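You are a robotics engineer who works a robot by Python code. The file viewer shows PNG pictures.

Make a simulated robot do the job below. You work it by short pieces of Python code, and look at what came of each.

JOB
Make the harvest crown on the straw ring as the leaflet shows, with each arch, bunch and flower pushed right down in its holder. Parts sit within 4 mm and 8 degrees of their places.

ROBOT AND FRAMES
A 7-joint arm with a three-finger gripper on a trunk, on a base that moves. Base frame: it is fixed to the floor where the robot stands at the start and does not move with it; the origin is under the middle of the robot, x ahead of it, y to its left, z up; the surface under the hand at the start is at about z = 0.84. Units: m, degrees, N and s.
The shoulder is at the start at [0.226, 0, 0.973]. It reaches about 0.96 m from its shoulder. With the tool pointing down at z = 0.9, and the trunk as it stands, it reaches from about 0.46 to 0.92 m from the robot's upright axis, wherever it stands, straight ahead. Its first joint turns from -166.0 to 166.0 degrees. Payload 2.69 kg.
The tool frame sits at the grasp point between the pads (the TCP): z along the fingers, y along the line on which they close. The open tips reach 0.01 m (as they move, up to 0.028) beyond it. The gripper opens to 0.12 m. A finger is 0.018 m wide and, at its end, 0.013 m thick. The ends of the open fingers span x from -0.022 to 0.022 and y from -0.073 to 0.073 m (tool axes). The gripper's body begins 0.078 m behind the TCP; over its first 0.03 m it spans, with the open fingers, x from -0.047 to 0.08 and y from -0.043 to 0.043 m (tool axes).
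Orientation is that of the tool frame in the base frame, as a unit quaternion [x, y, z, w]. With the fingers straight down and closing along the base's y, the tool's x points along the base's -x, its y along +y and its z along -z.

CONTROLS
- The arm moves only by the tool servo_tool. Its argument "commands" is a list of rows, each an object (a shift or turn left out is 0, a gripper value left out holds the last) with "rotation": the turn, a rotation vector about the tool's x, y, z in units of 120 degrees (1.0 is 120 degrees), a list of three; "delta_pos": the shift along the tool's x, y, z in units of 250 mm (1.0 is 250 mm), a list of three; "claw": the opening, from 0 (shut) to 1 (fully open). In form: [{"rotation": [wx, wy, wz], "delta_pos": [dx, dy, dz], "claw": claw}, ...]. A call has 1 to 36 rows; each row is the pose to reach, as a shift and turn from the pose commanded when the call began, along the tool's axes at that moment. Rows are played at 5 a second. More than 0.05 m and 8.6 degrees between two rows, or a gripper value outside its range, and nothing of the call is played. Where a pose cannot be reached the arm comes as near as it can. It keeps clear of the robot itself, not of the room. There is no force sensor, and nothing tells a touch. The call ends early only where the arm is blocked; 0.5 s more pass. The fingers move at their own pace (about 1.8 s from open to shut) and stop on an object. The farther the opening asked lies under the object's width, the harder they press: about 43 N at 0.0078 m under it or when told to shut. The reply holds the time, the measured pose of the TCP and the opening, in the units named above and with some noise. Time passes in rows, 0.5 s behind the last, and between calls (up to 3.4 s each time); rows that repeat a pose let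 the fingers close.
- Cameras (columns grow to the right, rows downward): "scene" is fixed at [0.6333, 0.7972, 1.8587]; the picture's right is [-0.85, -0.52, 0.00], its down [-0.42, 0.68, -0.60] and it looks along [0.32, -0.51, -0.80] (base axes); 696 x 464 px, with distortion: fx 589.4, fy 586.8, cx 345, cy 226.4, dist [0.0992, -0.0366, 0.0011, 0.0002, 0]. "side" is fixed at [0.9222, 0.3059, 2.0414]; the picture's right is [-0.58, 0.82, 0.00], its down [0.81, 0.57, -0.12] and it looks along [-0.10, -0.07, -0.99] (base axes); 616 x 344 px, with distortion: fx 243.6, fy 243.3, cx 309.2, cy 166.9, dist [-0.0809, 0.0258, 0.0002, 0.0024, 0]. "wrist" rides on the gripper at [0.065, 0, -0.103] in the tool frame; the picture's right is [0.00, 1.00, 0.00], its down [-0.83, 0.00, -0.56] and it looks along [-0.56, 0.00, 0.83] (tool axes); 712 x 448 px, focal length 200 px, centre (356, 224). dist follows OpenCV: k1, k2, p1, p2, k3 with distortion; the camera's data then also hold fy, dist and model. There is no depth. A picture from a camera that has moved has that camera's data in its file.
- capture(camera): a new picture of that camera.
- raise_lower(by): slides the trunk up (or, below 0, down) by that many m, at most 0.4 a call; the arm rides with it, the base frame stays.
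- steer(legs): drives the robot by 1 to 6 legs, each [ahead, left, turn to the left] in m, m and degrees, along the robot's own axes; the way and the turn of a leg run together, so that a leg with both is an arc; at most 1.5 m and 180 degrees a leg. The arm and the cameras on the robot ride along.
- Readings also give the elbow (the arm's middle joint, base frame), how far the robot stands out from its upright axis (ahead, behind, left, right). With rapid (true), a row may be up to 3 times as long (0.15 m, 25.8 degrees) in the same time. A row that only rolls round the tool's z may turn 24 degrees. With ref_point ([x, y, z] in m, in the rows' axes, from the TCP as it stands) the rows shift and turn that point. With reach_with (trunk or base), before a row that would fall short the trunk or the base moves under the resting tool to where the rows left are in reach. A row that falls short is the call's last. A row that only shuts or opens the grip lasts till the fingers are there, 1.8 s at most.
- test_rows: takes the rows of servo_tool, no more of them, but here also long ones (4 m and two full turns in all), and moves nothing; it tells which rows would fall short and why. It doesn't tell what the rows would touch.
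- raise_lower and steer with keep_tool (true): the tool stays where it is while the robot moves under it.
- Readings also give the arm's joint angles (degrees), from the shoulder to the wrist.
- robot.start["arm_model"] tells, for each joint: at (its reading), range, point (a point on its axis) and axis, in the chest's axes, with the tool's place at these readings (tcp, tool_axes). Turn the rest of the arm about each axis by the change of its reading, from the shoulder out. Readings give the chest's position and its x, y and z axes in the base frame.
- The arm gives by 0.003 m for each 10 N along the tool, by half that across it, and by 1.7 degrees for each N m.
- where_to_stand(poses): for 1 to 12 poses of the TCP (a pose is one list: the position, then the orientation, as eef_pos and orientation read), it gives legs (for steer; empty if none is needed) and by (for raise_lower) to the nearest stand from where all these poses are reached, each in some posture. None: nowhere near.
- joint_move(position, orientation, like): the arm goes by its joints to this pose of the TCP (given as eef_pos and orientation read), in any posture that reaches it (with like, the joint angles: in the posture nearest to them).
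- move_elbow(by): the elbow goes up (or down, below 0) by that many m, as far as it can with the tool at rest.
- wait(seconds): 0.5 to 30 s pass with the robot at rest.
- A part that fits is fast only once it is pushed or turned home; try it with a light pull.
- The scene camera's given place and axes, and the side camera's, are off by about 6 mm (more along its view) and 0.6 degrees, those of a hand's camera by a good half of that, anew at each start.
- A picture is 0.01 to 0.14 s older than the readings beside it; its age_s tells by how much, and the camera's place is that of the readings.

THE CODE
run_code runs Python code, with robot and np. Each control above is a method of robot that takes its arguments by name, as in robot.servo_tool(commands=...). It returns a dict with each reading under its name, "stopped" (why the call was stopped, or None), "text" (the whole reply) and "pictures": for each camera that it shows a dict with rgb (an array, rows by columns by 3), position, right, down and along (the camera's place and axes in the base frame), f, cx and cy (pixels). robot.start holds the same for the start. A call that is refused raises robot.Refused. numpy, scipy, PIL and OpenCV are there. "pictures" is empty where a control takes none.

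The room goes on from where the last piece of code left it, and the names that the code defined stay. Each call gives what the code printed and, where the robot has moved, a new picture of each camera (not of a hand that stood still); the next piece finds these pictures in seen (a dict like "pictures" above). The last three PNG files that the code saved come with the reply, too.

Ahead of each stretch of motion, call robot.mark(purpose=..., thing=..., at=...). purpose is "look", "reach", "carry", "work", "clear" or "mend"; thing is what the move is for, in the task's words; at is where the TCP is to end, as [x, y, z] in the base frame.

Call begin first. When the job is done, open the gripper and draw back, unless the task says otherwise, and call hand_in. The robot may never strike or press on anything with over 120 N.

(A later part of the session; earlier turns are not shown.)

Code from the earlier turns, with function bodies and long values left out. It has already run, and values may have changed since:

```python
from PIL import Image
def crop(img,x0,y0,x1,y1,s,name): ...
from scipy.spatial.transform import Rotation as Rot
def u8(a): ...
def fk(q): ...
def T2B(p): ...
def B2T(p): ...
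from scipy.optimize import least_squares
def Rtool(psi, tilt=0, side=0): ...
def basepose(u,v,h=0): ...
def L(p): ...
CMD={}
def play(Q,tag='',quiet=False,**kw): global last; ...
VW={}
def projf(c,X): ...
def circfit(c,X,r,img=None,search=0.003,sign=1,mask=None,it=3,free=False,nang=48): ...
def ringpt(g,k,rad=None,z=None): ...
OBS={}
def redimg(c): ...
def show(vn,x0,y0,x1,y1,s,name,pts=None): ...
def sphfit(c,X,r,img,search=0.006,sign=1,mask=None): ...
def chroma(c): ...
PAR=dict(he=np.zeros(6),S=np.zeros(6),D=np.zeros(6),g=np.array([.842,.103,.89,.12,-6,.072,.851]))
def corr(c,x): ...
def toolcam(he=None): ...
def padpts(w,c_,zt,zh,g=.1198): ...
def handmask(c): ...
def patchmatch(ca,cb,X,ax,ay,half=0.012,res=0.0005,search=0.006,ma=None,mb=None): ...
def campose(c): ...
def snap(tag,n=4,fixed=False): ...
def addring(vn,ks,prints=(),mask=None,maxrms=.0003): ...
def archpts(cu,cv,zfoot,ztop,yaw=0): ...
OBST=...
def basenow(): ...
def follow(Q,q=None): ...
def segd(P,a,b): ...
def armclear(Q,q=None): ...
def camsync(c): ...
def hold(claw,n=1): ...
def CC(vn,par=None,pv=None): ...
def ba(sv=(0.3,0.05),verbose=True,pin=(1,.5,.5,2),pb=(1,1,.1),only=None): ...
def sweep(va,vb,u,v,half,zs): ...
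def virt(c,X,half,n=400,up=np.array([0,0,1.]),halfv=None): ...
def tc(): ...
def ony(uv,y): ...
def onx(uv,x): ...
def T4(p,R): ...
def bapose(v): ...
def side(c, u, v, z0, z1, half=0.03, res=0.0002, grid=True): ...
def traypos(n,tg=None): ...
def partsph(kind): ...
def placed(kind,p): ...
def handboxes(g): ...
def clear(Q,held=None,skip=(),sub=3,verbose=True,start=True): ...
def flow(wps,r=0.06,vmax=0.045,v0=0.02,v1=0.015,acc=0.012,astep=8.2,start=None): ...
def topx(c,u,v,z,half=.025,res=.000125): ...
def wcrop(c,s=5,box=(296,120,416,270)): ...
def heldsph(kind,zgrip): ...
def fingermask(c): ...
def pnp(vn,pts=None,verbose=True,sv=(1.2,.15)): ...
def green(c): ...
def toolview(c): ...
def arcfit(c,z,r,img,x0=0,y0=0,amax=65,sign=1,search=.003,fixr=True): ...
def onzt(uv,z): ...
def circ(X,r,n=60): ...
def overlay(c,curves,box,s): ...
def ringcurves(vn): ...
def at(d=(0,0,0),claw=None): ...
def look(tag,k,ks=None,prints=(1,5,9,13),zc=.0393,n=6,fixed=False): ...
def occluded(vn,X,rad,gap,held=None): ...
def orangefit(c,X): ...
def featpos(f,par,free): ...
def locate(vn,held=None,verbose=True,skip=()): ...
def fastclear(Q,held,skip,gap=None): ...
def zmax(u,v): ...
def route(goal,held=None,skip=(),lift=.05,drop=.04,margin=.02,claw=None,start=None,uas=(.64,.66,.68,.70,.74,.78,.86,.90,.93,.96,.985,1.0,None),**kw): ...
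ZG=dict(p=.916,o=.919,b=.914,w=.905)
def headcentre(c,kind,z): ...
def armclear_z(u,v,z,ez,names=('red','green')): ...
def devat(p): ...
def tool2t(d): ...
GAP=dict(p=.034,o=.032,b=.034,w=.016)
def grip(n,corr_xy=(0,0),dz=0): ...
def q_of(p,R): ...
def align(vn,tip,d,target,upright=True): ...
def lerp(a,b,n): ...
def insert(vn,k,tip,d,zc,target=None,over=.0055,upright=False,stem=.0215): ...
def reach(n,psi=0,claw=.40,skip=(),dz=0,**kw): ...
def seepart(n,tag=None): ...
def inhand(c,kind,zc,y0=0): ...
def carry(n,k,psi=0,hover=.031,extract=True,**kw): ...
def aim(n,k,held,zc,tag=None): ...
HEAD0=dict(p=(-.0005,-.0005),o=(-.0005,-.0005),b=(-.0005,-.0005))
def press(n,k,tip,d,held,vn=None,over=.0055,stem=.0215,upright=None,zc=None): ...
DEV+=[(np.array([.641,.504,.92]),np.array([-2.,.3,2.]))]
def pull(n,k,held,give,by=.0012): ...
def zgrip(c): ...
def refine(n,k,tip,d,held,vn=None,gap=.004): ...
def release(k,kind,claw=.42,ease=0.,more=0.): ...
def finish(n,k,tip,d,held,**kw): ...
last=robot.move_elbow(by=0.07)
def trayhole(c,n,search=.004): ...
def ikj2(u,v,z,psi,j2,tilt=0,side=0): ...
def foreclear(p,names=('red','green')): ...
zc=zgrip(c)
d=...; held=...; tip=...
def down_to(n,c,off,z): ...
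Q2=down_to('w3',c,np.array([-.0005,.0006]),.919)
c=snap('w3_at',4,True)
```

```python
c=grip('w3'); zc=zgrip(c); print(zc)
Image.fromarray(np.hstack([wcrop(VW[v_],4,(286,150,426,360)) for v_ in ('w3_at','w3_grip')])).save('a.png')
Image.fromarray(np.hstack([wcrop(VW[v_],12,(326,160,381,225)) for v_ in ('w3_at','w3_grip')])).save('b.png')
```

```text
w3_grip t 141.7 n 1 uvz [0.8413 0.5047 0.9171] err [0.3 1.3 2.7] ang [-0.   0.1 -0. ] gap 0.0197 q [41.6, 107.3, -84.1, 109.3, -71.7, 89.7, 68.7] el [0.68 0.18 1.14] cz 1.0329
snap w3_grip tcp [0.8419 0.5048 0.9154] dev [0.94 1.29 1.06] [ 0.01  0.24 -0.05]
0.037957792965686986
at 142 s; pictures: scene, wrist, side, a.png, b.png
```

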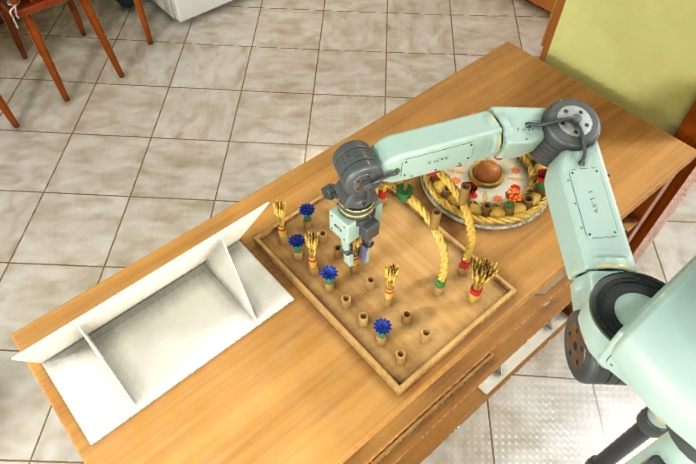

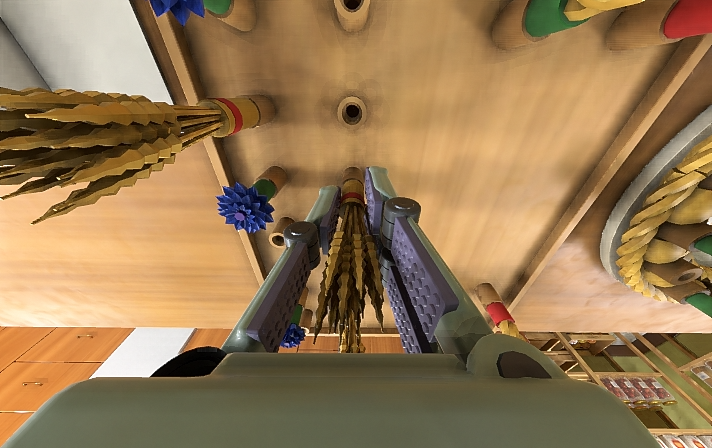

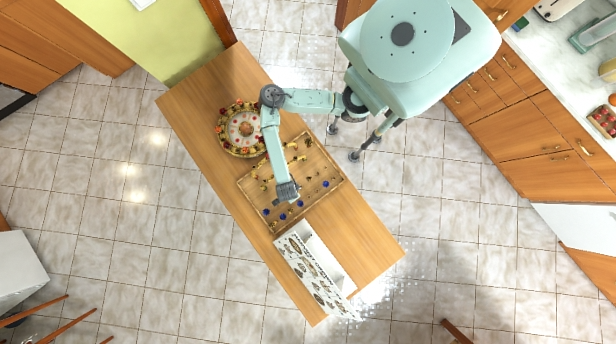

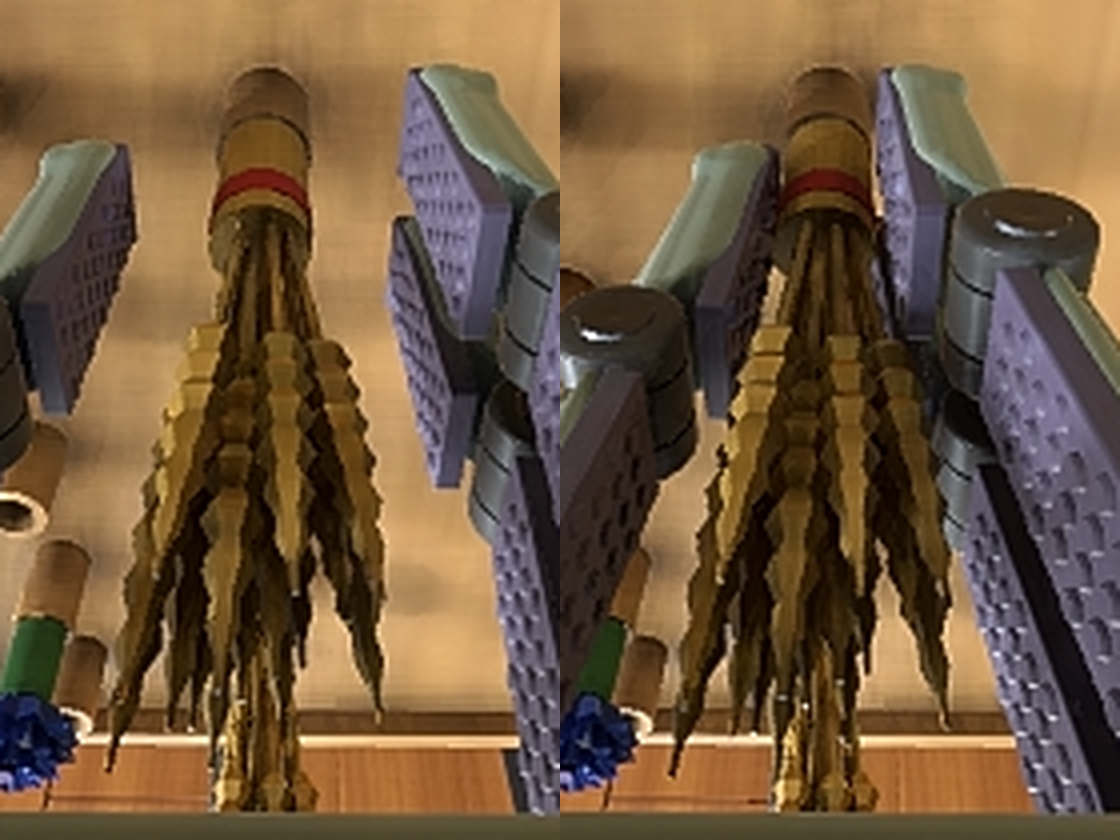

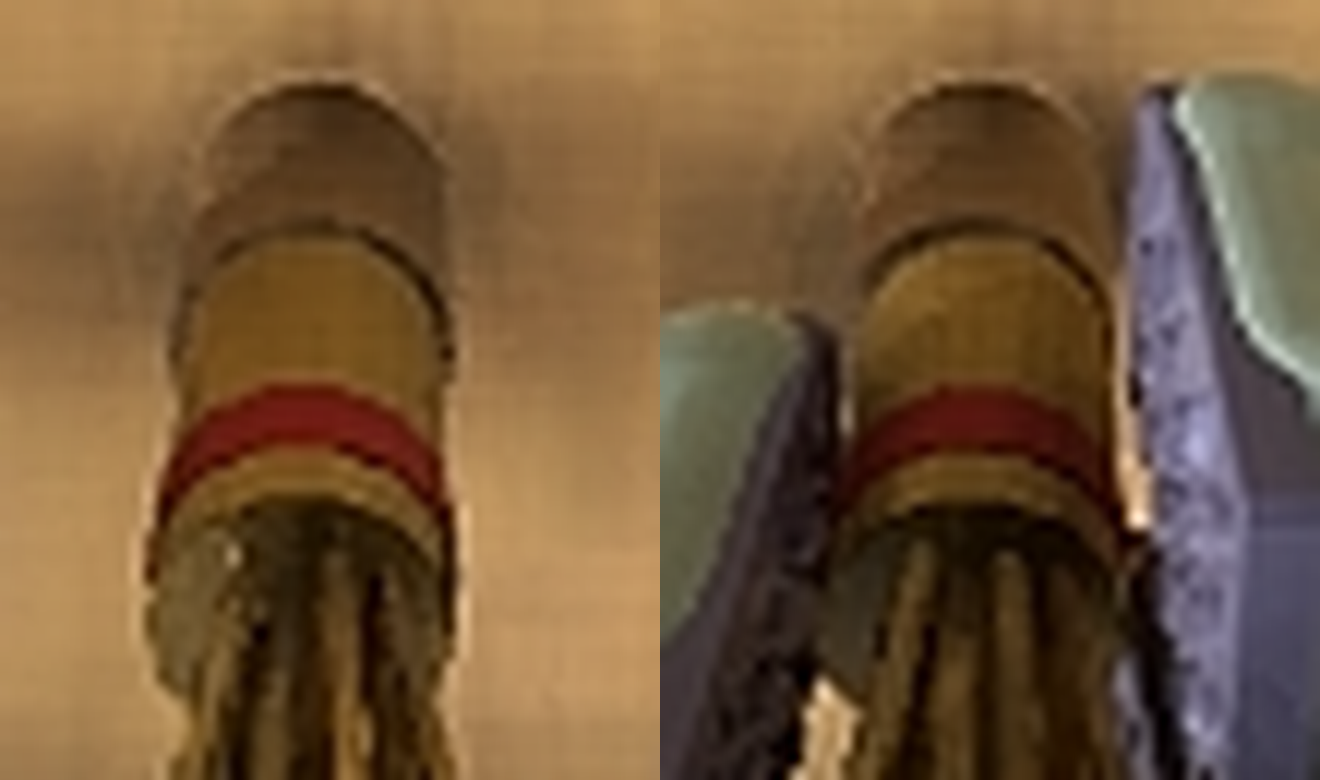

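```python
def redness(c):
    im=np.asarray(c['rgb'],np.float32); return (im[...,0]-im[...,1])/(im.sum(2)+20)
def yellow(c):
    im=np.asarray(c['rgb'],np.float32); return (im[...,1]-im[...,2])/(im.sum(2)+20)
for v_ in ('w3_at','w3_grip'):
    c=VW[v_]; print(arcfit(c,.038,.0078,yellow(c),x0=-.0005,y0=-.0007,amax=55,search=.0015),[arcfit(c,z,.0082,redness(c),x0=-.0005,y0=-.0007,amax=55,search=.002) for z in (.016,.018)])
GAP['w']=.02
Q,held=carry('w3',6,psi=39.4); print(Q[[0,4,8,-4,-1]].round(3)); out=clear(Q[-1:]+np.array([[0,0,-z,0,0,0,0] for z in (0,.015,.036)]),(np.array([[0,0,-.05,.001]]),.044),skip=('ringh',),start=False)
play(Q,'w3_over'); c=snap('w3_over',6); p,R=locate('w3_over',held[0],skip=(6,)); hl=(ringpt(PAR['g'],6)-p)@R; print(hl*1000)
Image.fromarray(overlay(c,ringcurves('w3_over')[12:14],(318,152,390,225),11)).save('a.png')
```

```text
(array([ 0.0007, -0.001 ,  0.038 ]), np.float64(0.00010152048526992075)) [(array([-0.0006, -0.0011,  0.016 ]), np.float64(9.459109347296487e-05)), (array([-0.0015, -0.0012,  0.018 ]), np.float64(5.8397270084088825e-05))]
(array([ 0.0008, -0.0004,  0.038 ]), np.float64(0.0001525106576863569)) [(array([-0.0008, -0.0003,  0.016 ]), np.float64(4.867042529514195e-05)), (array([-0.0017, -0.0004,  0.018 ]), np.float64(4.8539956408734664e-05))]
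route [[0.841, 0.503, 0.994], [0.78, 0.465, 1.16], [0.78, 0.28, 1.16], [0.764, 0.197, 1.003]] len 0.63
hand 0.009 (R7, row 15.0) part 0.007 (ringh, row 15.0) rows 16
[[ 0.841  0.503  0.92  -0.    -0.     0.     0.09 ]
 [ 0.841  0.503  0.97   0.002  0.     0.     0.09 ]
 [ 0.797  0.476  1.113  9.384  0.     0.     0.09 ]
 [ 0.768  0.219  1.045 35.963  0.     0.     0.09 ]
 [ 0.764  0.197  0.96  39.4    0.     0.     0.09 ]]
hand 0.010 (R7, row 0.7) part 0.053 (R7, row 2.0) rows 3
w3_over t 146.3 n 20 uvz [0.7659 0.1988 0.9629] err [2.4 1.5 2.8] ang [39.7  0.2  0.3] gap 0.0189 q [88.0, 105.3, -73.3, 115.8, -68.6, 97.9, -7.9] el [0.45 0.04 1.14] cz 1.0325
snap w3_over tcp [0.7649 0.1959 0.9616] dev [ 1.31 -1.3   1.52] [0.11 0.29 0.07]
  feats ['h0', 'h4', 'h12', 'h14', 'r1', 'r5', 'r9', 'r13', 'o3', 'o11', 'o15']
pnp w3_over 11 rms 0.07 pv [ 0.68 -1.86 -0.78 -0.07  0.05 -0.16] tcp [0.7668 0.1965 0.9613] dev [ 3.22 -0.72  1.2 ] [0.09 0.37 0.23]
[-1.5474 -1.8076 70.2644]
at 146 s; pictures: scene, wrist, side, a.png
```

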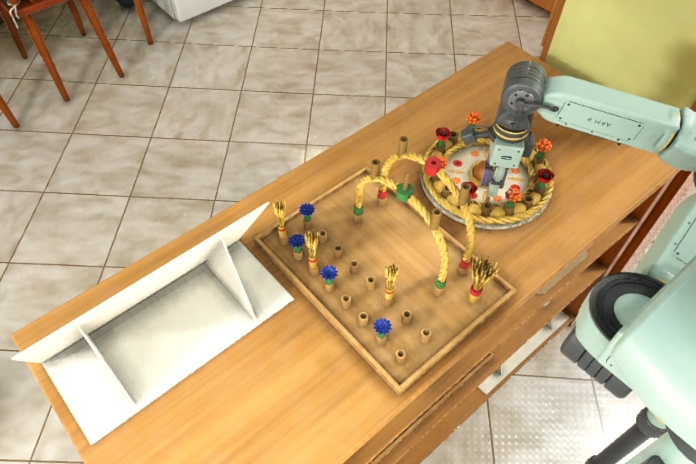

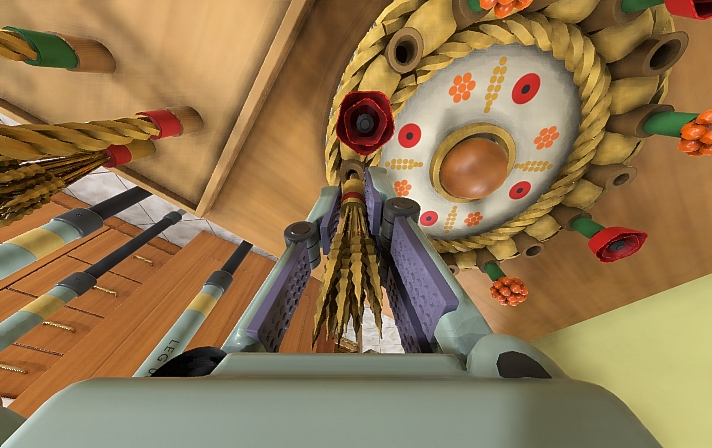

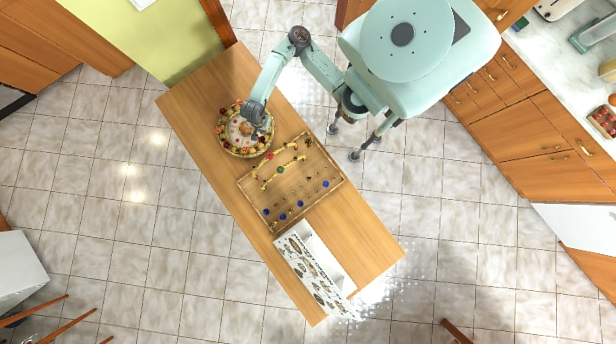

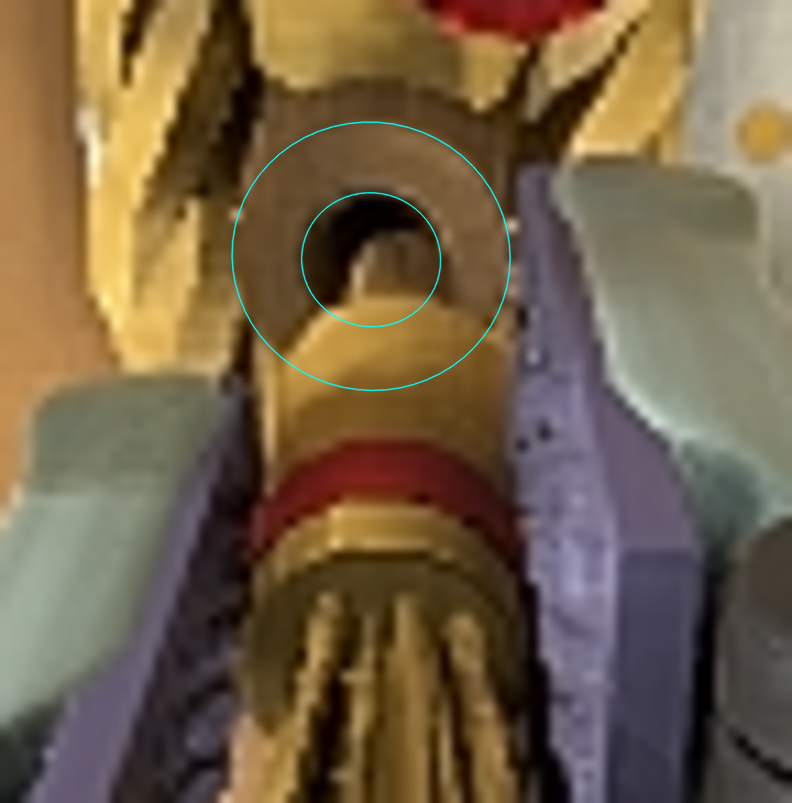

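```python
_inhand_f=inhand
def inhand(c,kind,zc,y0=0):
    if kind!='w': return _inhand_f(c,kind,zc,y0)
    B,eb=arcfit(c,zc-.0235,.0082,redness(c),x0=-.0003,y0=-.0004,amax=55,search=.0025); X,e=arcfit(c,zc,.008,yellow(c),x0=B[0],y0=B[1],amax=45,search=.002)
    print('  band',(B*1000).round(2),round(eb*1000,2),'sleeve end',(X*1000).round(2),round(e*1000,2)); return B,X
for v_ in ('w3_at','w3_grip','w3_over'): inhand(VW[v_],'w',.038)
print(onzt((354.1,172.3),.0595)*1000)
```

```text
band [ 0.04 -1.07 14.5 ] 0.1 sleeve end [ 0.48 -1.08 38.  ] 0.1
  band [-0.14 -0.32 14.5 ] 0.05 sleeve end [ 0.59 -0.47 38.  ] 0.11
  band [ 0.19  0.1  14.5 ] 0.09 sleeve end [ 1.15  0.01 38.  ] 0.14
[ 4.916   0.7519 59.5   ]
at 146 s; pictures: none, as the robot has not moved
```

```python
def aim(n,k,held,zc,tag=None,resnap=True):
    tag=tag or n+'_over'; c=snap(tag,6) if resnap else VW[tag]; p,R=locate(tag,held[0],skip=(k,),verbose=False); DEV.append((B2T(CMD['p']),(p-B2T(CMD['p']))*1000))
    hd,X=inhand(c,n[0],zc)
    if n[0]=='w': d=(X-hd-[.0005,0,0])/.0235; d[:2]*=.7; tip=X+d*.0215-[.0004,0,0]
    else: base=np.array([*HEAD0[n[0]],0]); d=(X-base)/zc; tip=X+d*.0215
    hl=(ringpt(PAR['g'],k)-p)@R; nf=sum(kk[0]==tag for kk in OBS)
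    print('  feats',nf,'hole',(hl*1000).round(2),'tip',(tip*1000).round(2),'lean deg',np.degrees(d[:2]).round(1))
    Image.fromarray(overlay(c,ringcurves(tag)[2*k:2*k+2]+[(projf(tc(),circ(tip,.0039)),(255,0,255))],(318,152,390,212),8)).save('a.png'); return tip,d
tip,d=aim('w3',6,held,.038,resnap=False)
ok=finish('w3',6,tip,d,held,claw=.35)
c=snap('w3_rel',4); Image.fromarray(np.hstack([wcrop(VW[v_],4,(286,130,426,360)) for v_ in ('w3_in','w3_rel')])).save('b.png')
```

```text
band [ 0.19  0.1  14.5 ] 0.09 sleeve end [ 1.15  0.01 38.  ] 0.14
  feats 11 hole [-1.55 -1.81 70.26] tip [ 1.04 -0.04 59.5 ] lean deg [ 0.8 -0.2]
snap w3_over2 tcp [0.7617 0.1984 0.9549] dev [1.3  1.4  1.56] [0.05 0.35 0.12]
  band [ 0.18  0.11 14.5 ] 0.05 sleeve end [ 1.14  0.1  38.  ] 0.16
  feats 13 hole [ 1.38  0.45 64.19] tip [ 1.03  0.09 59.5 ] lean deg [ 0.8 -0. ]
  lateral fix [ 0.47 -0.06] gap 4.7
snap w3_in tcp [0.7607 0.1991 0.9279] dev [-0.18  2.22  6.92] [-0.13  0.4   0.01]
  band [ 0.2   0.14 14.5 ] 0.06 sleeve end [ 1.04  0.08 38.  ] 0.1
  PRESS: holder top in tool [ 1.22  0.98 36.  ] collar expected z 38.0 give [-0.8  0.7  4.2]
snap w3_rel tcp [0.7609 0.1982 0.9242] dev [ 0.03  1.3  -0.48] [-0.02  0.26 -0.13]
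at 149 s; pictures: scene, wrist, side, a.png, b.png
```

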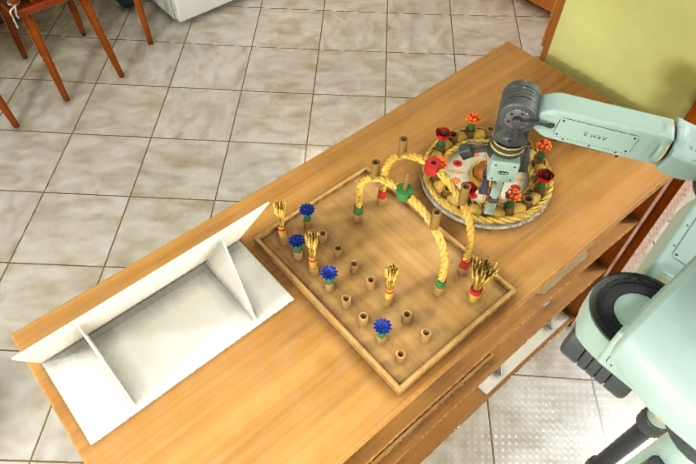

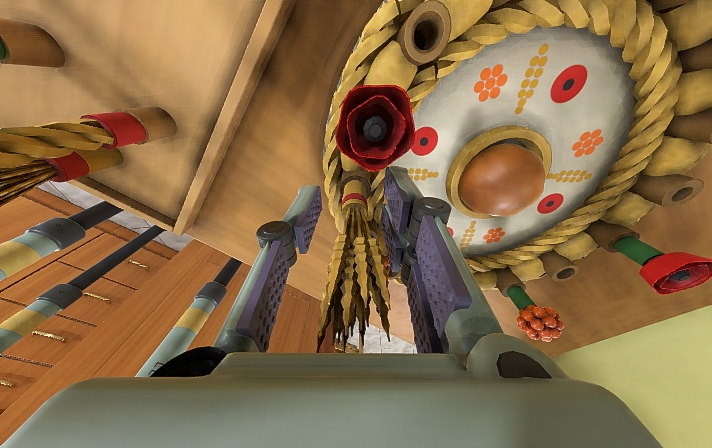

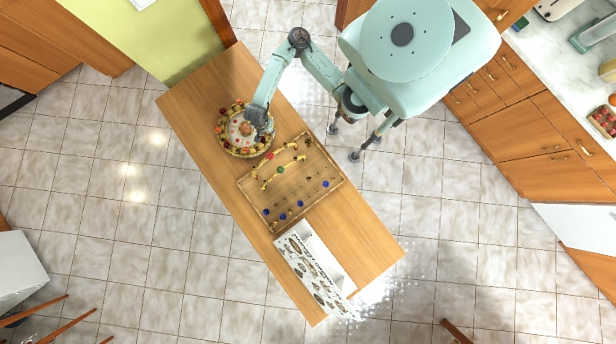

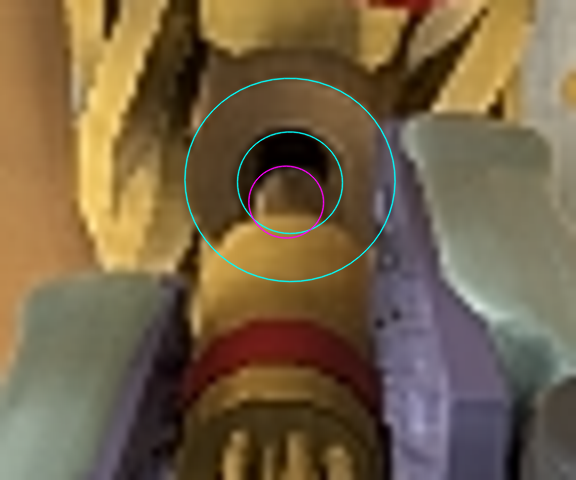

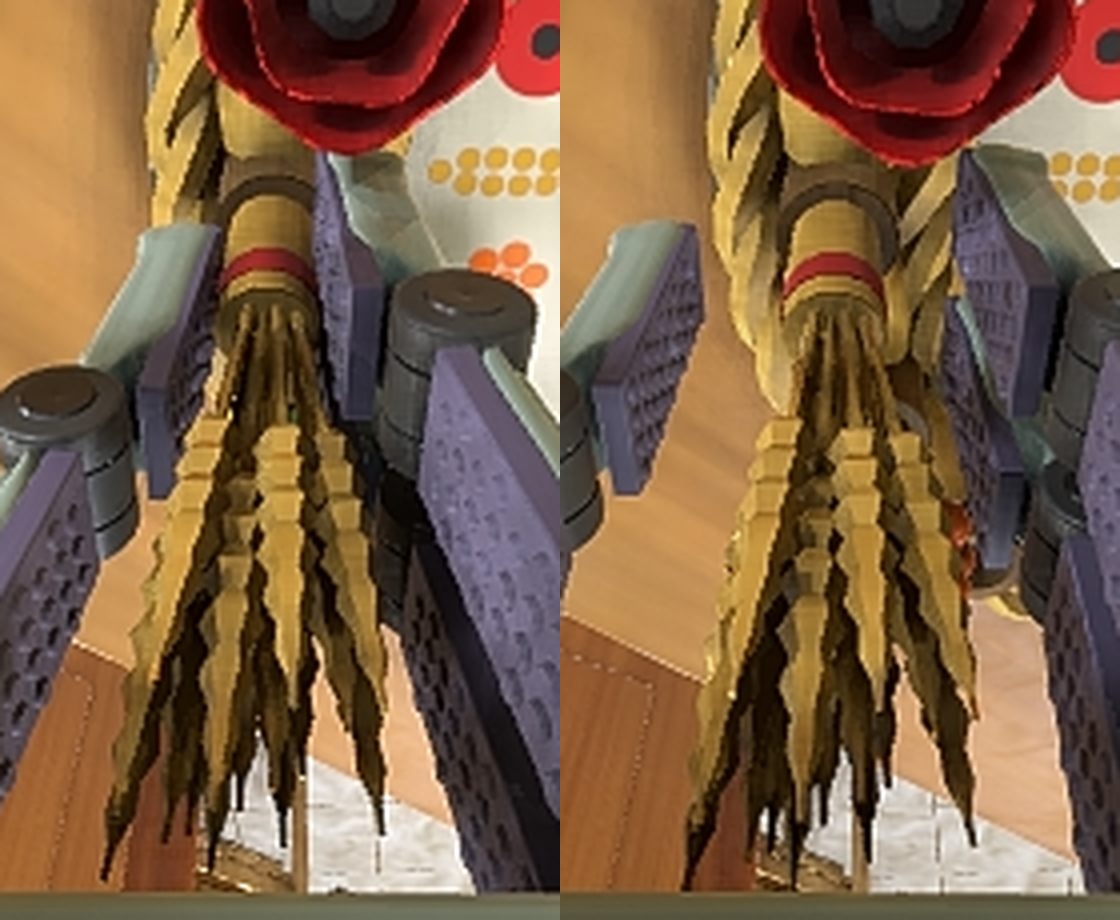

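```python
def seewheat(n):
    c=snap(n+'_at',4); zc=zgrip(c); best=min([arcfit(c,zc-.0235,.0082,redness(c),x0=x_,y0=y_,amax=55,search=.002) for x_ in(-.002,0,.002,.004) for y_ in (-.004,-.002,0,.002)],key=lambda t:t[1]+(np.hypot(*t[0][:2])>.007))
    print('  zc %.4f band'%zc,(best[0]*1000).round(2),round(best[1]*1000,2)); Image.fromarray(overlay(c,[(projf(tc(),circ(best[0],.0082)),(0,255,255))],(318,160,390,225),7)).save('b.png'); return c,best[0],zc
Q=reach('w4',skip=('R6',),lift=.11,drop=.105,claw=.37); play(Q,'w4_at'); c,B,zc=seewheat('w4')
```

```text
route [[0.761, 0.197, 1.06], [0.756, 0.28, 1.14], [0.744, 0.465, 1.14], [0.742, 0.503, 1.047]] len 0.67
hand 0.006 (R7, row 0.0)  rows 16
forearm centre line (0.071, array([0.66, 0.15, 1.15]))
w4_at t 152.9 n 16 uvz [0.7435 0.5053 0.9192] err [1.9 2.3 2.1] ang [ 0.2 -0.1 -0.1] gap 0.044 q [47.6, 107.8, -77.8, 127.1, -68.6, 88.7, 81.2] el [0.66 0.15 1.15] cz 1.0327
snap w4_at tcp [0.7444 0.5054 0.9187] dev [2.8  2.35 1.61] [-0.1   0.02  0.1 ]
  zc 0.0406 band [-1.35 -0.54 17.14] 0.05
at 153 s; pictures: scene, wrist, side, b.png
```

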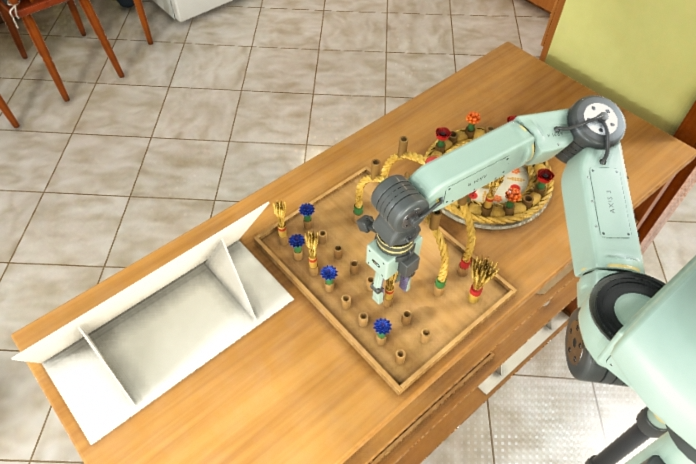

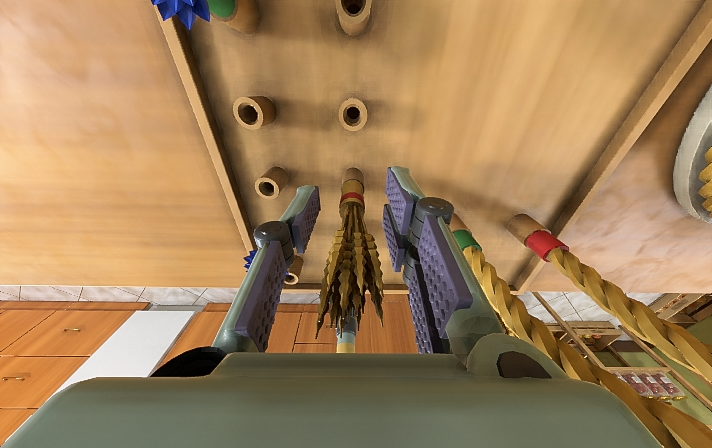

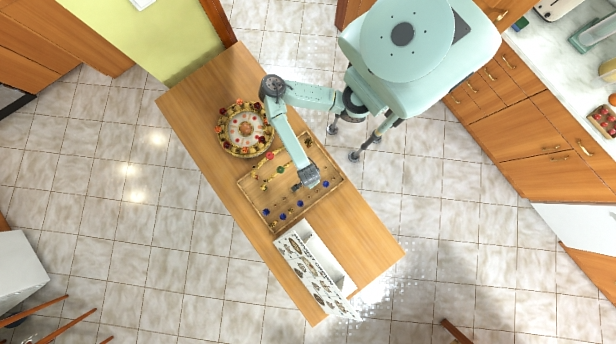

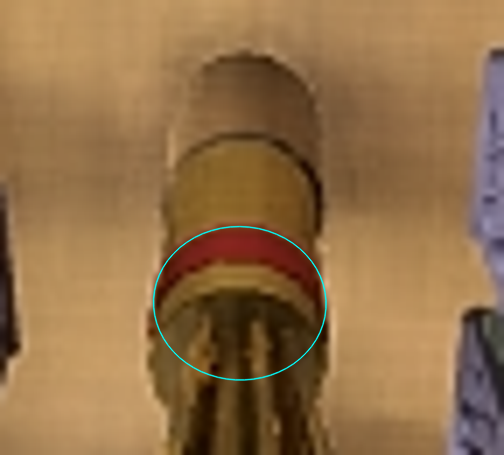

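```python
c=grip('w4',(-.0012,0),dz=-.001); zc=zgrip(c)-.001; inhand(c,'w',zc)
if .015<last['finger_gap']<.023:
    Q,held=carry('w4',10,psi=-50.6); play(Q,'w4_over'); tip,d=aim('w4',10,held,zc)
```

```text
w4_grip t 154.2 n 2 uvz [0.7416 0.5062 0.9183] err [1.3 3.2 2.2] ang [ 0.2 -0.1 -0.1] gap 0.0195 q [47.7, 107.8, -77.8, 127.5, -68.7, 88.6, 81.3] el [0.66 0.15 1.15] cz 1.0327
snap w4_grip tcp [0.7417 0.5054 0.9167] dev [1.35 2.35 0.68] [ 0.01 -0.    0.16]
  band [ 0.65 -0.11 14.72] 0.1 sleeve end [-0.2   1.29 38.22] 0.23
route [[0.74, 0.503, 0.996], [0.68, 0.465, 1.1], [0.68, 0.28, 1.1], [0.745, 0.028, 1.003]] len 0.68
hand 0.016 (R9, row 16.0) part 0.006 (ringh, row 16.0) rows 17
w4_over t 158.9 n 21 uvz [0.7453 0.0302 0.9634] err [0.3 2.4 3.8] ang [-50.4   0.2   0.1] gap 0.0195 q [97.6, 105.7, -78.7, 98.9, -72.4, 98.3, 54.6] el [0.39 0.04 1.13] cz 1.0324
snap w4_over tcp [0.7453 0.0291 0.9629] dev [0.29 1.31 3.31] [0.2  0.07 0.13]
  band [ 0.65 -0.15 14.72] 0.06 sleeve end [ 0.73  0.21 38.22] 0.16
  feats 12 hole [ 0.56 -0.75 71.69] tip [ 0.06  0.43 59.72] lean deg [-0.7  0.6]
at 159 s; pictures: scene, wrist, side, a.png
```

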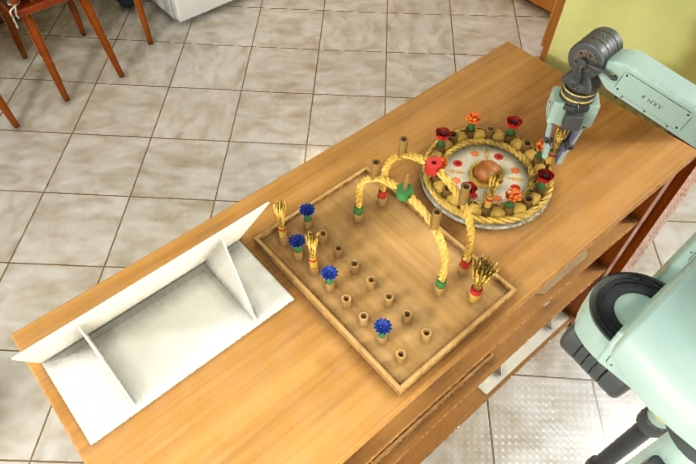

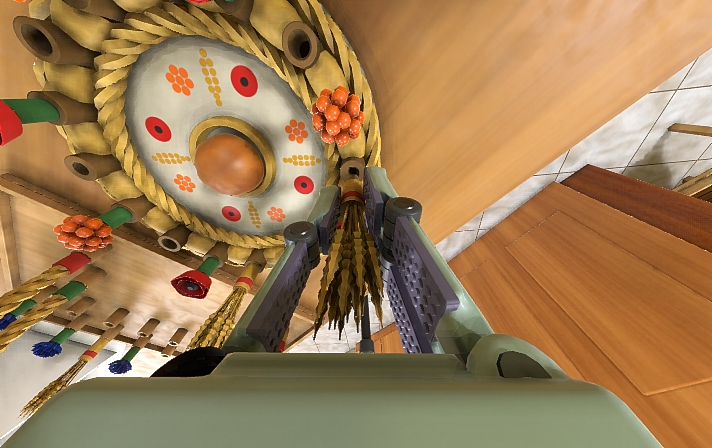

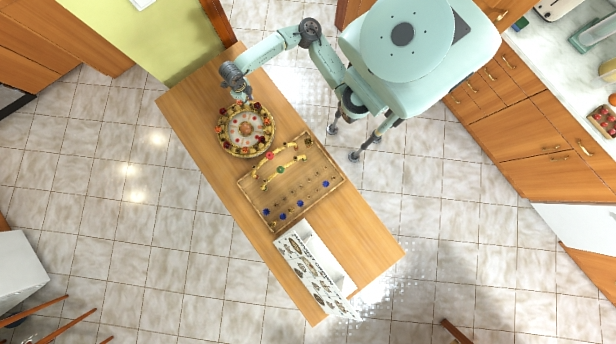

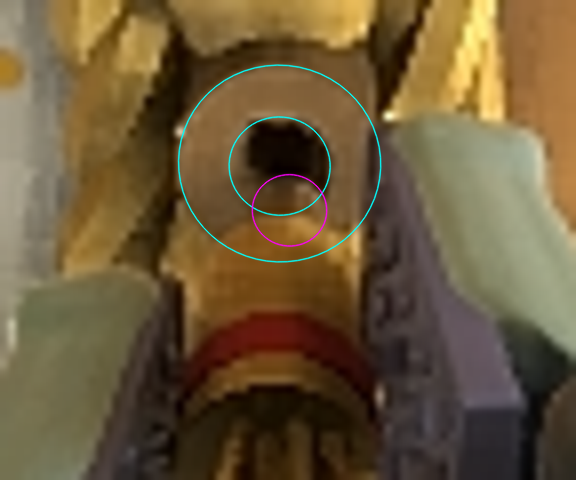

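```python
if finish('w4',10,tip,d,held,claw=.35):
    Q=reach('w2',skip=('R10',),lift=.11,dz=.102,drop=.012,claw=.37); play(Q,'w2_pre'); c=snap('w2_pre',4)
    offs=[]
    for n in ('p1','o1','w3'): 
        try: off,r_,e=trayhole(c,n); print(n,off*1000,r_,e)
        except Exception as ex: print(n,ex)
    Q2=down_to('w2',c,np.zeros(2),.9205); clear(Q2,skip=('w2',))
    Image.fromarray(wcrop(c,5,(296,100,416,250))).save('b.png')
```

```text
lateral fix [1.24 0.43] gap 12.0
snap w4_in tcp [0.7475 0.03   0.9293] dev [1.2  1.72 9.41] [ 0.19 -0.43  0.27]
  band [ 0.61 -0.16 14.72] 0.1 sleeve end [-0.77  0.53 38.22] 0.13
  PRESS: holder top in tool [ 0.19  0.44 38.27] collar expected z 38.2 give [-0.3  0.2  6.2]
route [[0.746, 0.028, 1.061], [0.814, 0.28, 1.16], [0.864, 0.465, 1.16], [0.891, 0.567, 1.056]] len 0.79
hand 0.016 (ringh, row 0.0)  rows 19
forearm centre line (0.157, array([0.67, 0.28, 1.25]))
w2_pre t 165.6 n 19 uvz [0.8919 0.5699 1.0176] err [ 0.8  2.4 -1.1] ang [-0.1  0.   0.1] gap 0.0434 q [26.9, 113.8, -81.3, 87.3, -66.4, 98.9, 64.2] el [0.71 0.27 1.18] cz 1.0336
snap w2_pre tcp [0.8913 0.5697 1.017 ] dev [ 0.19  2.21 -1.64] [ 0.1   0.07 -0.05]
p1 [-1.156  -0.7172] 0.005708014001500559 0.0001843870401739933
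o1 [-1.5353 -0.4516] 0.005658551430020207 0.0002000497142185774
w3 [-1.2098 -0.5482] 0.004491940875165882 0.00020421197405299293
[  1.1119  -0.6725 -96.8106]
arm clearance 0.014 at row 3; max ik err 0.0000; end q [ 29. 107. -88.  95. -73.  91.  67.] elbow [0.72 0.25 1.14]
(0.056, array([0.818, 0.409, 1.095]))
hand 0.011 (leaf, row 1.0)  rows 4
at 166 s; pictures: scene, wrist, side, b.png
```

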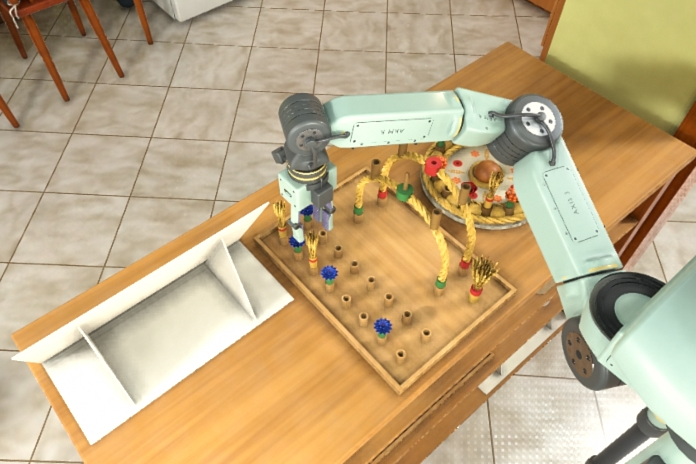

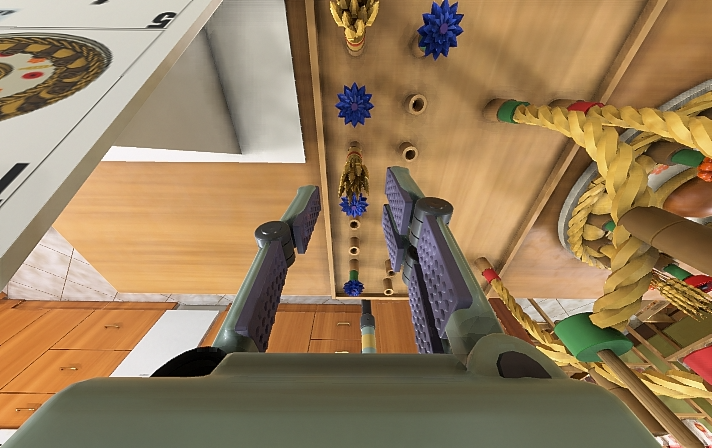

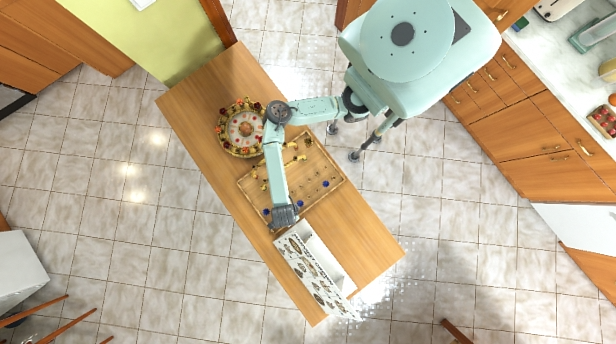

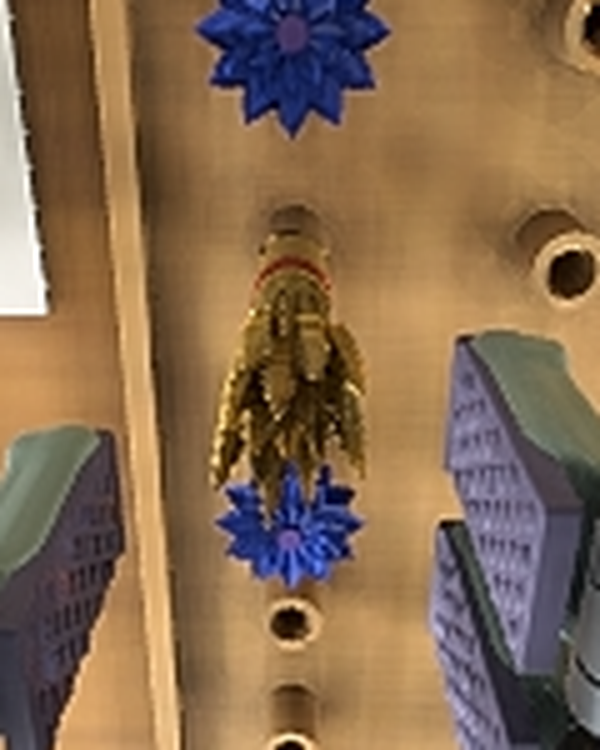

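```python
Q2=down_to('w2',c,np.array([-.0013,-.0005]),.9195); play(Q2,'w2_at'); c,B,zc=seewheat('w2')
if np.hypot(*B[:2])<.005:
    c=grip('w2',(B[0]-.0002,B[1]+.0003)); zc=zgrip(c)-.0005; inhand(c,'w',zc)
    if .015<last['finger_gap']<.023:
        Q,held=carry('w2',14,psi=39.4); print(Q[3:9].round(3)); play(Q,'w2_over'); tip,d=aim('w2',14,held,zc)
```

```text
[ -0.1881  -1.1725 -97.8106]
arm clearance 0.013 at row 3; max ik err 0.0000; end q [ 29. 107. -88.  95. -73.  91.  67.] elbow [0.72 0.25 1.14]
(0.055, array([0.818, 0.409, 1.095]))
w2_at t 166.9 n 4 uvz [0.8908 0.5676 0.9225] err [-0.1  1.3  1.6] ang [-0.1  0.   0.1] gap 0.0434 q [28.6, 107.4, -87.6, 95.0, -72.4, 90.7, 66.9] el [0.72 0.25 1.14] cz 1.0336
snap w2_at tcp [0.8905 0.5671 0.9211] dev [-0.4   0.78  0.21] [ 0.23  0.02 -0.11]
  zc 0.0435 band [ 0.98 -2.68 19.98] 0.07
w2_grip t 168.1 n 2 uvz [0.892  0.5698 0.9237] err [0.3 1.1 2.8] ang [-0.1  0.   0.1] gap 0.0211 q [28.1, 107.4, -87.7, 94.5, -72.4, 90.7, 67.0] el [0.72 0.25 1.14] cz 1.0336
snap w2_grip tcp [0.8921 0.5715 0.9225] dev [0.38 2.86 1.62] [0.09 0.11 0.  ]
  band [-0.65 -0.19 20.78] 0.1 sleeve end [-1.31 -1.21 44.28] 0.21
route [[0.892, 0.569, 1.001], [0.96, 0.465, 1.08], [0.96, 0.28, 1.08], [0.915, 0.011, 1.003]] len 0.70
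hand 0.009 (leaf, row 0.0) part 0.006 (ringh, row 16.0) rows 17
[[ 0.892  0.569  0.958 -0.    -0.     0.     0.09 ]
 [ 0.892  0.569  0.978  0.006  0.     0.     0.09 ]
 [ 0.898  0.559  1.007  0.881  0.     0.     0.09 ]
 [ 0.917  0.53   1.031  3.547  0.     0.     0.09 ]
 [ 0.938  0.498  1.054  6.427  0.     0.     0.09 ]
 [ 0.953  0.46   1.072  9.479  0.     0.     0.09 ]]
w2_over t 172.8 n 21 uvz [0.9146 0.0121 0.9617] err [-0.9  1.6  1.7] ang [39.4  0.2 -0.3] gap 0.0211 q [67.6, 102.5, -83.0, 61.9, -82.4, 102.0, -43.5] el [0.57 0.07 1.12] cz 1.0346
snap w2_over tcp [0.9153 0.012  0.9604] dev [-0.2   1.46  0.47] [-0.33  0.06  0.03]
  band [-0.6  -0.07 20.78] 0.1 sleeve end [ 0.14 -0.46 44.28] 0.21
  feats 11 hole [ 0.37 -0.68 68.92] tip [-0.11 -0.71 65.78] lean deg [ 0.4 -0.7]
at 173 s; pictures: scene, wrist, side, b.png, a.png
```

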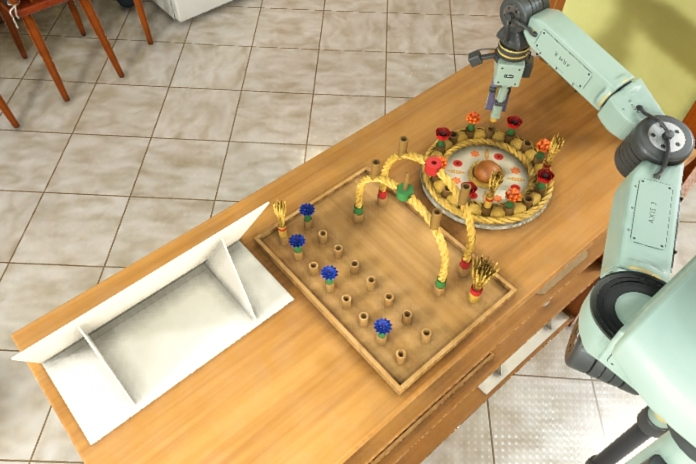

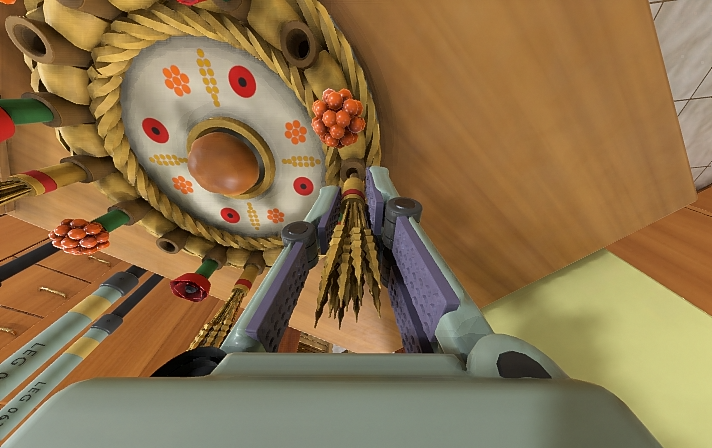

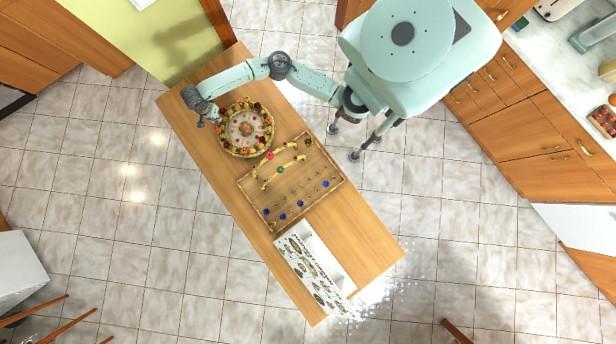

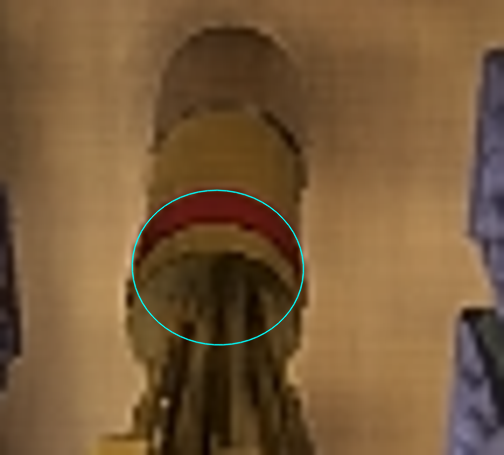

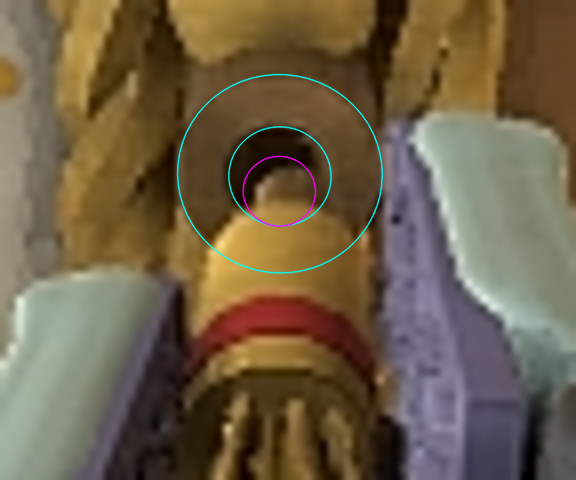

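```python
tip=np.array([-.0008,-.0003,.065])
if finish('w2',14,tip,d,held,claw=.35):
    Q=reach('w1',skip=('R14',),lift=.11,dz=.102,drop=.012,claw=.37); play(Q,'w1_pre'); c=snap('w1_pre',4)
    for n in ('p1','o1','w2'): 
        try: off,r_,e=trayhole(c,n); print(n,off*1000,r_,e)
        except Exception as ex: print(n,ex)
    Q2=down_to('w1',c,np.zeros(2),.918); clear(Q2,skip=('w1',))
    Image.fromarray(wcrop(c,5,(296,100,416,250))).save('b.png')
```

```text
lateral fix [0.65 1.02] gap 3.9
snap w2_in tcp [0.9147 0.0136 0.9341] dev [-1.39  1.95  5.79] [-0.28 -0.01 -0.02]
  band [-0.25 -0.03 20.  ] 0.05 sleeve end [ 0.12  0.1  43.5 ] 0.13
  PRESS: holder top in tool [-0.84  0.46 42.7 ] collar expected z 43.5 give [-0.6  0.5  5.4]
route [[0.916, 0.012, 1.063], [0.985, 0.28, 1.04], [0.985, 0.465, 1.04], [0.991, 0.568, 1.05]] len 0.73
hand 0.021 (R13, row 0.0)  rows 18
forearm centre line (0.155, array([0.69, 0.36, 1.25]))
w1_pre t 179.1 n 18 uvz [0.9903 0.571  1.0219] err [-0.8  3.   3.4] ang [-0.   0.1  0.1] gap 0.044 q [14.9, 112.3, -89.0, 60.7, -70.6, 101.5, 48.1] el [0.73 0.33 1.17] cz 1.0346
snap w1_pre tcp [0.9901 0.5698 1.0197] dev [-0.97  1.76  1.23] [ 0.14  0.14 -0.04]
p1 [-4.3139 -2.5245] 0.004400793584367183 0.00038670938244265204
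o1 [-3.2704  0.3333] 0.004717696459009981 0.0002866696603390671
w2 [-0.5643  0.2991] 0.005841697270679731 0.0001518328567332982
[   2.3498   -0.7935 -102.8024]
arm clearance -0.022 at row 3; max ik err 0.0000; end q [ 18. 105. -93.  70. -75.  92.  51.] elbow [0.74 0.31 1.13]
(0.05, array([0.817, 0.339, 1.071]))
hand 0.011 (leaf, row 2.3)  rows 4
at 179 s; pictures: scene, wrist, side, b.png
```

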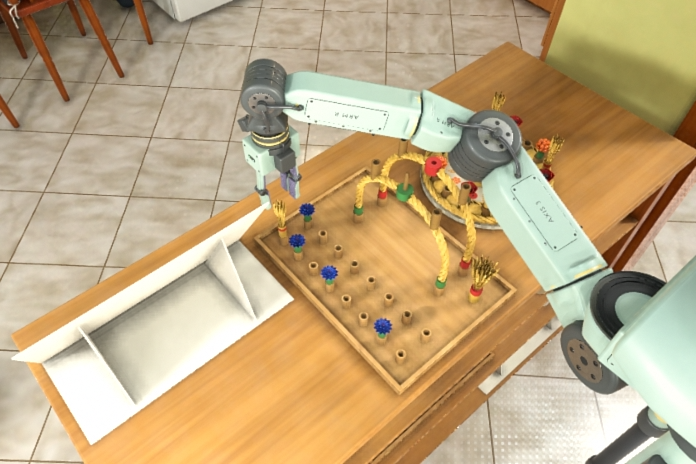

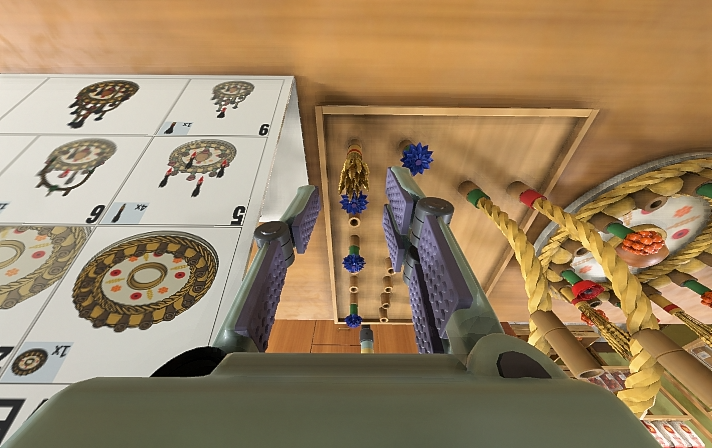

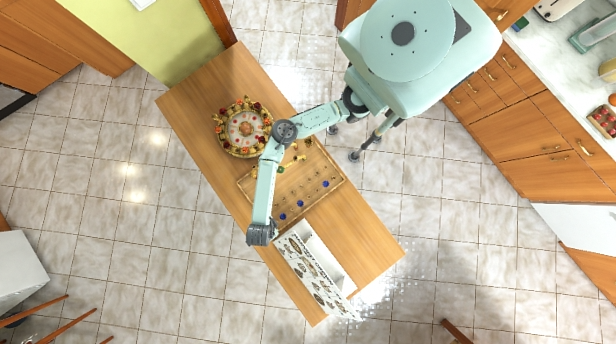

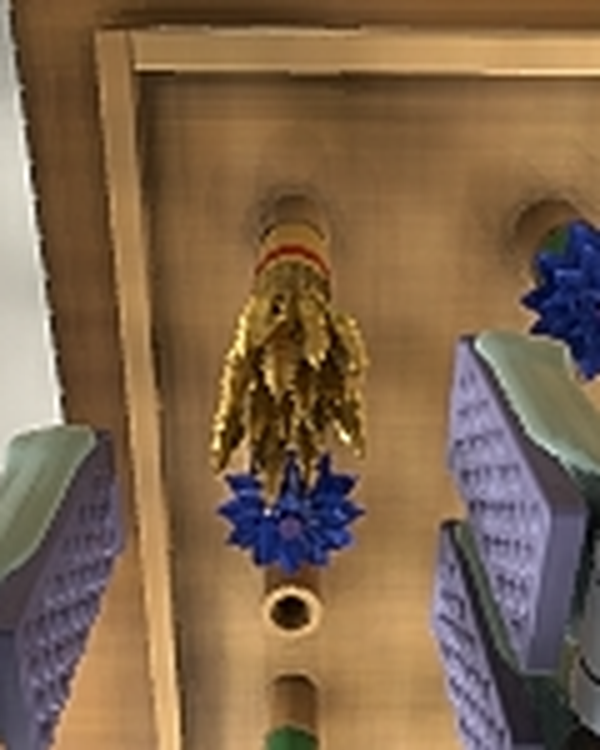

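```python
def armgeo(u,v,z,psi,j2,base,cz=1.033,tilt=0,side=0):
    Rb=Rot.from_euler('z',base[2],degrees=True).as_matrix(); c=np.array([base[0],base[1],cz])+Rb@[.1246,0,0]; pl=Rb.T@(T2B([u,v,z])-c); Rl=Rb.T@Rtool(psi,tilt,side)
    def f(q): a,b,_=fk(q); return np.r_[(a-pl)*1000,Rot.from_matrix(Rl.T@b).as_rotvec()*300,(q[1]-j2)]
    q=least_squares(f,np.array([38,107,-87,99,-72,90,62-psi])).x; return q,B2T(c+fk(q)[2]@Rb.T)
def linkclear(p,names=None):
    P=np.concatenate([OBST[k] for k in (names or OBST) if k in OBST]); ax=np.cross(p[3]-p[1],p[5]-p[3]); ax/=np.linalg.norm(ax)
    X=P[:,:3]-p[3]; a=X@ax; r_=np.linalg.norm(X-a[:,None]*ax,axis=1); el=(np.hypot(np.maximum(abs(a)-.062,0),np.maximum(r_-.045,0))-P[:,3]).min()
    f0=p[4]+(p[4]-p[5])/np.linalg.norm(p[4]-p[5])*.1; fo=(segd(P[:,:3],f0,p[5])-P[:,3]).min()-.033; up=(segd(P[:,:3],p[1],p[3])-P[:,3]).min()-.048
    return round(float(el),3),round(float(fo),3),round(float(up),3)
for b in [(.176,.382),(.22,.382),(.255,.382),(.255,.33),(.255,.28),(.255,.22)]:
    print(b,[(j2,linkclear(armgeo(*traypos('w1'),.918,0,j2,basepose(*b))[1],('red','green','R2','R6','top'))) for j2 in (104,107)],armgeo(*traypos('w1'),.918,0,105,basepose(*b))[1][3].round(2))
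```

```text
(0.176, 0.382) [(104, (-0.01, 0.011, -0.01)), (107, (-0.01, 0.026, 0.002))] [0.74 0.31 1.12]
(0.22, 0.382) [(104, (0.006, 0.02, -0.004)), (107, (0.01, 0.032, 0.004))] [0.78 0.28 1.13]
(0.255, 0.382) [(104, (0.019, 0.018, -0.004)), (107, (0.023, 0.031, 0.002))] [0.81 0.26 1.13]
(0.255, 0.33) [(104, (0.027, 0.016, 0.011)), (107, (0.031, 0.029, 0.015))] [0.82 0.25 1.13]
(0.255, 0.28) [(104, (0.032, 0.016, 0.026)), (107, (0.036, 0.028, 0.029))] [0.83 0.25 1.13]
(0.255, 0.22) [(104, (0.032, 0.015, 0.037)), (107, (0.036, 0.027, 0.043))] [0.83 0.25 1.12]
at 179 s; pictures: none, as the robot has not moved
```

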